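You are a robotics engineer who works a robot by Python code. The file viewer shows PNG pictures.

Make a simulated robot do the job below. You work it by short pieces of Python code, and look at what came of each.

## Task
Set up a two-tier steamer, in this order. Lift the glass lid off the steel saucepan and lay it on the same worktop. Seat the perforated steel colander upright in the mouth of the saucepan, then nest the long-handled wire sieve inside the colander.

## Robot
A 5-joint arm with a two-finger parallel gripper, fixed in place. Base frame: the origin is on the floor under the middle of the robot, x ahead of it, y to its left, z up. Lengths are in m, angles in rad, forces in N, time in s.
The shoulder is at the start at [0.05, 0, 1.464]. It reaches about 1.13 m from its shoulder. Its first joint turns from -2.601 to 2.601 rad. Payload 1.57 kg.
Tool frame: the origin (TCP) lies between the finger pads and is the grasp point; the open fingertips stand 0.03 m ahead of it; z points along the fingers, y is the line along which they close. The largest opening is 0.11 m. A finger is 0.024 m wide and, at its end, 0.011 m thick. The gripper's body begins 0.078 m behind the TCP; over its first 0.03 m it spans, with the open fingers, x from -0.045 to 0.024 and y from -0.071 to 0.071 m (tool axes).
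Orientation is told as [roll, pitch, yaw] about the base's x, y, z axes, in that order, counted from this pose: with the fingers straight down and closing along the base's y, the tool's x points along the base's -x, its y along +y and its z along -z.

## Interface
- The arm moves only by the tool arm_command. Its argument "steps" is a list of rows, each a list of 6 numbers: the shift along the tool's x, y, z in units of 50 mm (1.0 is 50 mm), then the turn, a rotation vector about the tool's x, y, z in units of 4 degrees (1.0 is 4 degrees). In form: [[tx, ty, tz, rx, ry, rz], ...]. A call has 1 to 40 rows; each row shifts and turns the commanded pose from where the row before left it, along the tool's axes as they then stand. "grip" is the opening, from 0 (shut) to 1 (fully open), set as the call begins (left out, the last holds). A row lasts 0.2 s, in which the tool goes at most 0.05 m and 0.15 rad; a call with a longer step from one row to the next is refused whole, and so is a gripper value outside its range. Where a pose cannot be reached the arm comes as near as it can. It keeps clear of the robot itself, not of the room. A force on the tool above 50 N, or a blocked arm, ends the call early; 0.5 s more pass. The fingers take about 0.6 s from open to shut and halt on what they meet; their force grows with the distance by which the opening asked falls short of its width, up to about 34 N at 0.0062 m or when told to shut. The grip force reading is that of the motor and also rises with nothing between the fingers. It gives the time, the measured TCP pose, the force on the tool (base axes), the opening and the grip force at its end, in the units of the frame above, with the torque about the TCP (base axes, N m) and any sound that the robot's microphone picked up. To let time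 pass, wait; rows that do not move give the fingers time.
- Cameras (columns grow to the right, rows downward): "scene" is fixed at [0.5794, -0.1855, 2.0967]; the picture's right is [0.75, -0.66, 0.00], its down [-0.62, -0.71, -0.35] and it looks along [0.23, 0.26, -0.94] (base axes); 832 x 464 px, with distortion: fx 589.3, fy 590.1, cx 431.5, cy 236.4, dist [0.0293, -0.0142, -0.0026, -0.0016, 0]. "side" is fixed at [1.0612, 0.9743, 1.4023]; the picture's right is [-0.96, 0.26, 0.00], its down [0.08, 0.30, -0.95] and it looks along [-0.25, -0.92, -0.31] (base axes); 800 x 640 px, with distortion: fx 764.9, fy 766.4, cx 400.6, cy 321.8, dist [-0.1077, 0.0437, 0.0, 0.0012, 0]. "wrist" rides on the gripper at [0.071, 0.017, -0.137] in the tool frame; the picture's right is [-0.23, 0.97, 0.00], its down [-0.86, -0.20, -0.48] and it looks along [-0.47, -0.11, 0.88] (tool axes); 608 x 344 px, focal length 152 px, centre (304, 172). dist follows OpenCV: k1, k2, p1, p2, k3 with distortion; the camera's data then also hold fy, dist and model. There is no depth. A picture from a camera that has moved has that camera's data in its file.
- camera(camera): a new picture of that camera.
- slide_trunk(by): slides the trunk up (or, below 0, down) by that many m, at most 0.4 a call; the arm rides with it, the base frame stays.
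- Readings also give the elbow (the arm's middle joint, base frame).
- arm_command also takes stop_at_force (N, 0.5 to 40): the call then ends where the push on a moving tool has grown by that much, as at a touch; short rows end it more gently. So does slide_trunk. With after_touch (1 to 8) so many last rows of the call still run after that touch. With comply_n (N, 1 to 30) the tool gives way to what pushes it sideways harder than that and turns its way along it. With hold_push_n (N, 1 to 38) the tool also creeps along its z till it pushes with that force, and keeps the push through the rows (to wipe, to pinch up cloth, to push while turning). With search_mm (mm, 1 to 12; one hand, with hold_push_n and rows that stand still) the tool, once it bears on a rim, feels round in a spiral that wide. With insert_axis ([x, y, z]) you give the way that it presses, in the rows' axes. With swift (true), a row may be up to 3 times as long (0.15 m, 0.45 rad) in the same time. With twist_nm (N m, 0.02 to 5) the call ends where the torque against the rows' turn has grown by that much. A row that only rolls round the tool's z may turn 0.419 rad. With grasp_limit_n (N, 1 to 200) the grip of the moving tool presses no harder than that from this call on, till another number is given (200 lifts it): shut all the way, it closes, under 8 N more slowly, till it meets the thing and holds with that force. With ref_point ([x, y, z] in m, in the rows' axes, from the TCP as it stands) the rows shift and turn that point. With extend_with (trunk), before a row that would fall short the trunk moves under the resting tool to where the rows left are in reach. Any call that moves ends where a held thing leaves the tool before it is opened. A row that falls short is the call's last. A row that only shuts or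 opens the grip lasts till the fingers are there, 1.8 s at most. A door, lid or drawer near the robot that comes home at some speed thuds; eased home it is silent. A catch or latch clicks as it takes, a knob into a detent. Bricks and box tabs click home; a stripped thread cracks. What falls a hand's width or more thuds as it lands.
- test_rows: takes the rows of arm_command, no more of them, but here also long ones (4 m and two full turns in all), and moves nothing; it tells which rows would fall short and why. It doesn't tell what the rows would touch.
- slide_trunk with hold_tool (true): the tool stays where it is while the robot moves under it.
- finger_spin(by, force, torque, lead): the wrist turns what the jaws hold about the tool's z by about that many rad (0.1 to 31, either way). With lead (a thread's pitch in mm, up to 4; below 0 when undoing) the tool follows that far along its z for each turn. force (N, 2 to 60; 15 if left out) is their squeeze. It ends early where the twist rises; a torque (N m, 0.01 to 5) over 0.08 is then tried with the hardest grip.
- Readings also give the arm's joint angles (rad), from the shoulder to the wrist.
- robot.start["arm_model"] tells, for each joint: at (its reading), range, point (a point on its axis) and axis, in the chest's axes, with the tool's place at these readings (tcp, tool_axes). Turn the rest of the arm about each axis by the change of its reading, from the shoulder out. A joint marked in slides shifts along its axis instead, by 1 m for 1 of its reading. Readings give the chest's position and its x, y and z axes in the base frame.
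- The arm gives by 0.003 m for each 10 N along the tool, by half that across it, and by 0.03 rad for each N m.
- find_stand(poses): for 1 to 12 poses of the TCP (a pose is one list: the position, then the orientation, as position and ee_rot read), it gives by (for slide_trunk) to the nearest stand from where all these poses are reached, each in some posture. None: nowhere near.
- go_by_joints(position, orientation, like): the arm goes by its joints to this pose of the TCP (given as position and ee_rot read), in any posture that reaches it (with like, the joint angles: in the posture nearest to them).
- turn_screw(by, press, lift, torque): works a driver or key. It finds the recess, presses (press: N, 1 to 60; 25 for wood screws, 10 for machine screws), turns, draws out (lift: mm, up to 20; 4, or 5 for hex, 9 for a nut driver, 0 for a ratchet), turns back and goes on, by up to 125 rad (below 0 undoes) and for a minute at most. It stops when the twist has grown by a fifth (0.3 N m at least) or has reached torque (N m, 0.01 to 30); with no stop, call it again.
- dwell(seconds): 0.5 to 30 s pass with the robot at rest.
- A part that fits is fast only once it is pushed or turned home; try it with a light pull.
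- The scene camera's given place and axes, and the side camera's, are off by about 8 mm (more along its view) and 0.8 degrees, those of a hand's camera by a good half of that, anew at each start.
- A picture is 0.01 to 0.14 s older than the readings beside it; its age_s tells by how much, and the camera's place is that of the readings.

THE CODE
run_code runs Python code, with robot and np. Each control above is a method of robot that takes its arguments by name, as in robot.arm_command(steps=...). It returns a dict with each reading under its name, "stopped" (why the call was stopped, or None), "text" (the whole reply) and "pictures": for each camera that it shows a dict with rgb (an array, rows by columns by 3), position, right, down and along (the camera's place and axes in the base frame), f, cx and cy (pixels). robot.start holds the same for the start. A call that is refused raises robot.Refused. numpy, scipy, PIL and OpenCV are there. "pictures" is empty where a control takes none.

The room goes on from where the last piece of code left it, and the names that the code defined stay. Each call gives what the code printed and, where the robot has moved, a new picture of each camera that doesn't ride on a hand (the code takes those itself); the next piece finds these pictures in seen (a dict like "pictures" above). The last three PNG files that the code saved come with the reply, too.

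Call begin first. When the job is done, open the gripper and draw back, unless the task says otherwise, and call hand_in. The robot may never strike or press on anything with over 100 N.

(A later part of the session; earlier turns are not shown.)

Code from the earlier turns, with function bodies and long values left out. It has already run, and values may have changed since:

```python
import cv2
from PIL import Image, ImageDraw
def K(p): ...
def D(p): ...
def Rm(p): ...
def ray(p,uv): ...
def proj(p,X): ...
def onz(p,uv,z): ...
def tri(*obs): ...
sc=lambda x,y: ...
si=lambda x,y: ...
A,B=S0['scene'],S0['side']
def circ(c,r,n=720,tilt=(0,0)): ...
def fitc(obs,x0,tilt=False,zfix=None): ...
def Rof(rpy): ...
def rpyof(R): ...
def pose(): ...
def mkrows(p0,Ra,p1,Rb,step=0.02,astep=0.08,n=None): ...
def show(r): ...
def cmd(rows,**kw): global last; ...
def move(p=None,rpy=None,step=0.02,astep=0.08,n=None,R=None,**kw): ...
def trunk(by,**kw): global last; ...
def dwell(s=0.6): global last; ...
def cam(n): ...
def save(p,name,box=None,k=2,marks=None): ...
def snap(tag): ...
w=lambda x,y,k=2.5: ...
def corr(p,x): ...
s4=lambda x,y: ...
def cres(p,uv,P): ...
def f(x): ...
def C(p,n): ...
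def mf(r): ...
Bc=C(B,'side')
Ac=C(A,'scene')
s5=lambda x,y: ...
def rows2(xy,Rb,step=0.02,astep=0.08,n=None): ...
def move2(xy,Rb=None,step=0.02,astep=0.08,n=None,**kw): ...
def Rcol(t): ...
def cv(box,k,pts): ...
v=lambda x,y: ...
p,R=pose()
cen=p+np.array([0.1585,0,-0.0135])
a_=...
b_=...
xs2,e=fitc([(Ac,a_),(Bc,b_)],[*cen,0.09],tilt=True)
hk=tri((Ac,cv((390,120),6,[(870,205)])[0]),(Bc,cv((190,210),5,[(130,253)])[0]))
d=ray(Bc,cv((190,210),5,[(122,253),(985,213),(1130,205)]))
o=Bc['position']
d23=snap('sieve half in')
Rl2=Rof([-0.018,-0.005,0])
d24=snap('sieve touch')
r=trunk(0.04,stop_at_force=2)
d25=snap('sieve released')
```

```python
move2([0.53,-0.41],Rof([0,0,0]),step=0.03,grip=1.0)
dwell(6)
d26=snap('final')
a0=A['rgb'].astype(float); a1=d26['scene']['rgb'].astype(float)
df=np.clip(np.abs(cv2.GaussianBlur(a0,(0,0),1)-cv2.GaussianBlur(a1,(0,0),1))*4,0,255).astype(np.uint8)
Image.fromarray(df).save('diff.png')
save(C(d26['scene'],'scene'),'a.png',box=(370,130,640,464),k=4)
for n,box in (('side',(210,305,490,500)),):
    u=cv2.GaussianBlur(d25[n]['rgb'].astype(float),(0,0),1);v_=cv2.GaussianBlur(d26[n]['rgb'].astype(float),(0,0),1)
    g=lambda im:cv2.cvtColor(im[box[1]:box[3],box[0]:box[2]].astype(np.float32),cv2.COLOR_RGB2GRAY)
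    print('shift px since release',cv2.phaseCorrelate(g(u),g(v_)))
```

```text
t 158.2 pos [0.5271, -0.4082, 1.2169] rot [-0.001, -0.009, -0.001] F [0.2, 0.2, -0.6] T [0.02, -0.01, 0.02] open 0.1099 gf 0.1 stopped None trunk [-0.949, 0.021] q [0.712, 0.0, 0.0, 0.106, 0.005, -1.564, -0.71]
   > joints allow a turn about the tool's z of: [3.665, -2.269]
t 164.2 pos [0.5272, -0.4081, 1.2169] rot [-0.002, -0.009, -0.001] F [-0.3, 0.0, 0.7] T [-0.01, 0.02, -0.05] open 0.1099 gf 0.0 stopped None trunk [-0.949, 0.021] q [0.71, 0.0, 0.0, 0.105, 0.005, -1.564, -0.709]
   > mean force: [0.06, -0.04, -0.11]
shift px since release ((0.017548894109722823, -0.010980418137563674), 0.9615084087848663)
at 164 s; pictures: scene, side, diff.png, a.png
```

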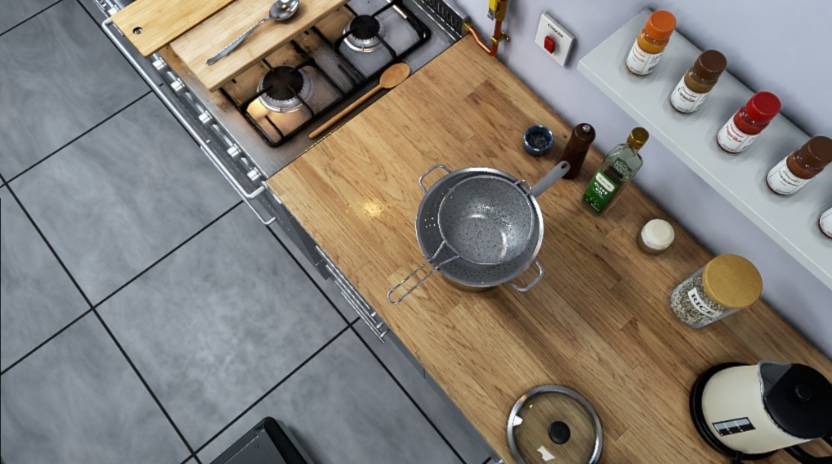

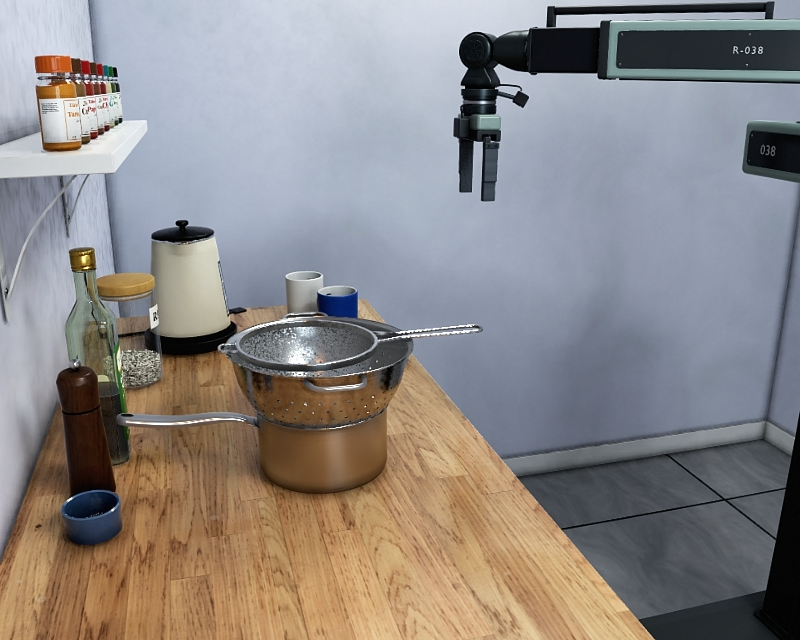

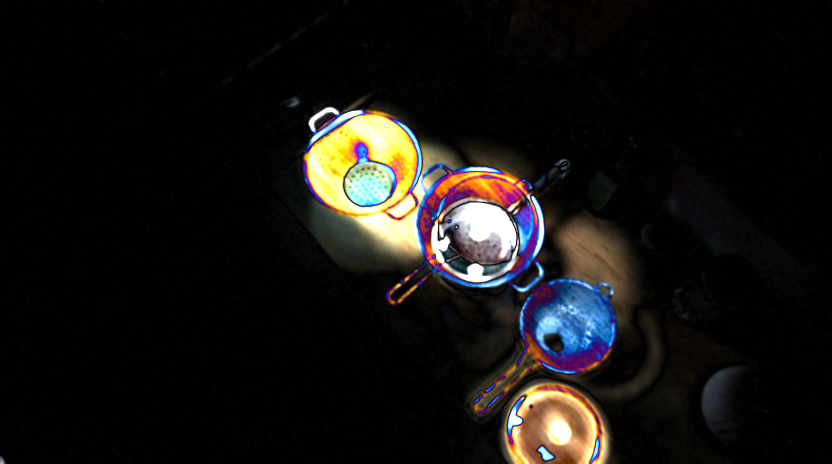

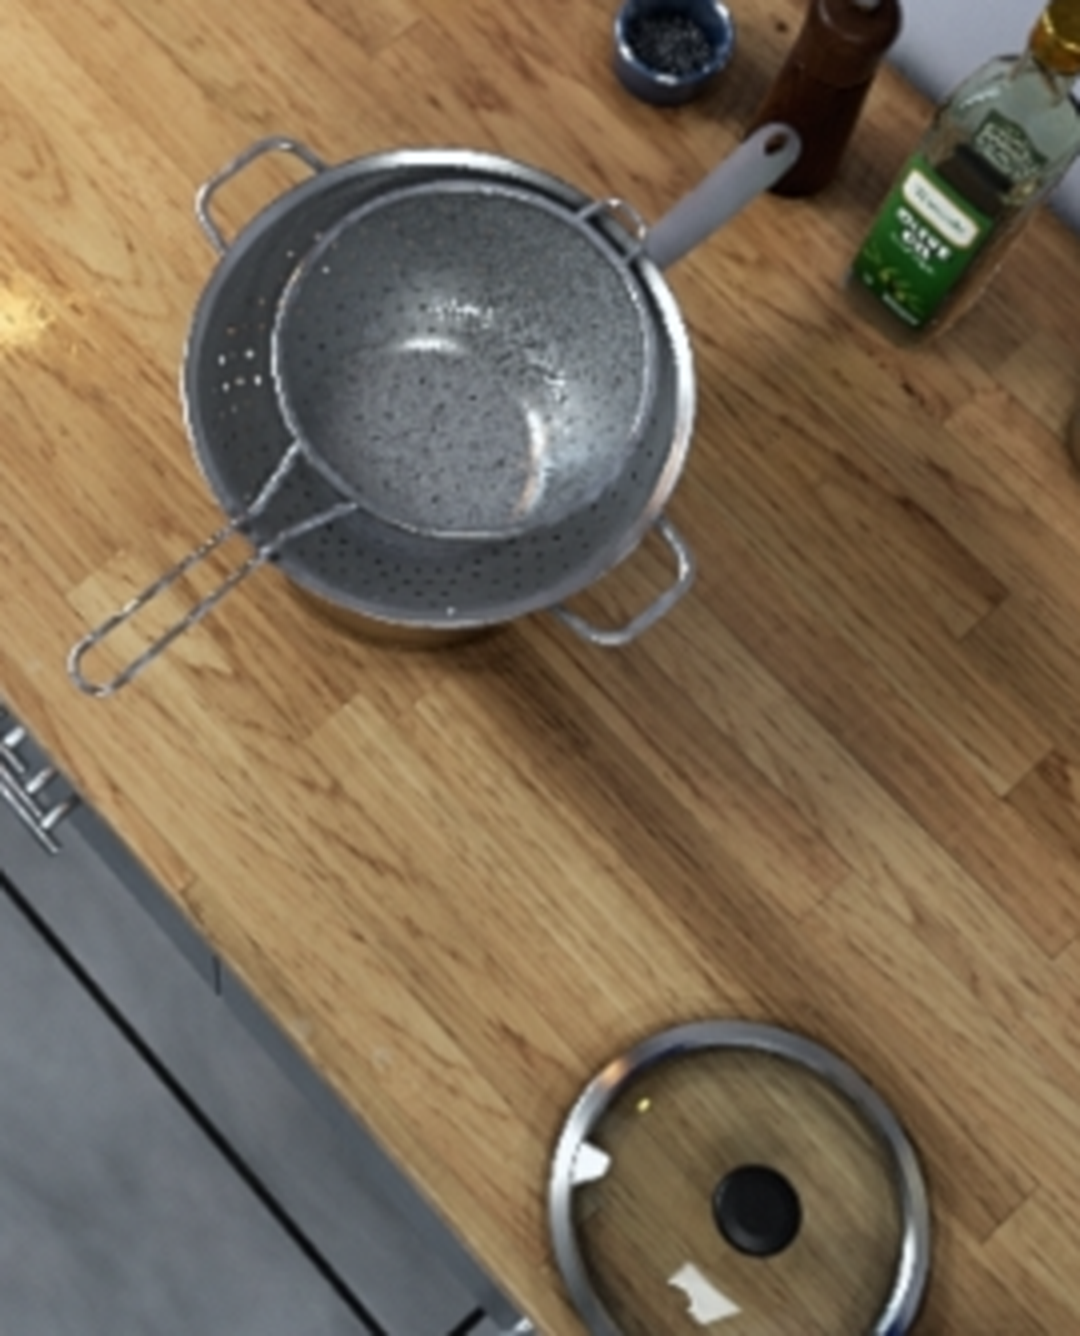

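Request:
hand_in()

```text
Handed in.
```

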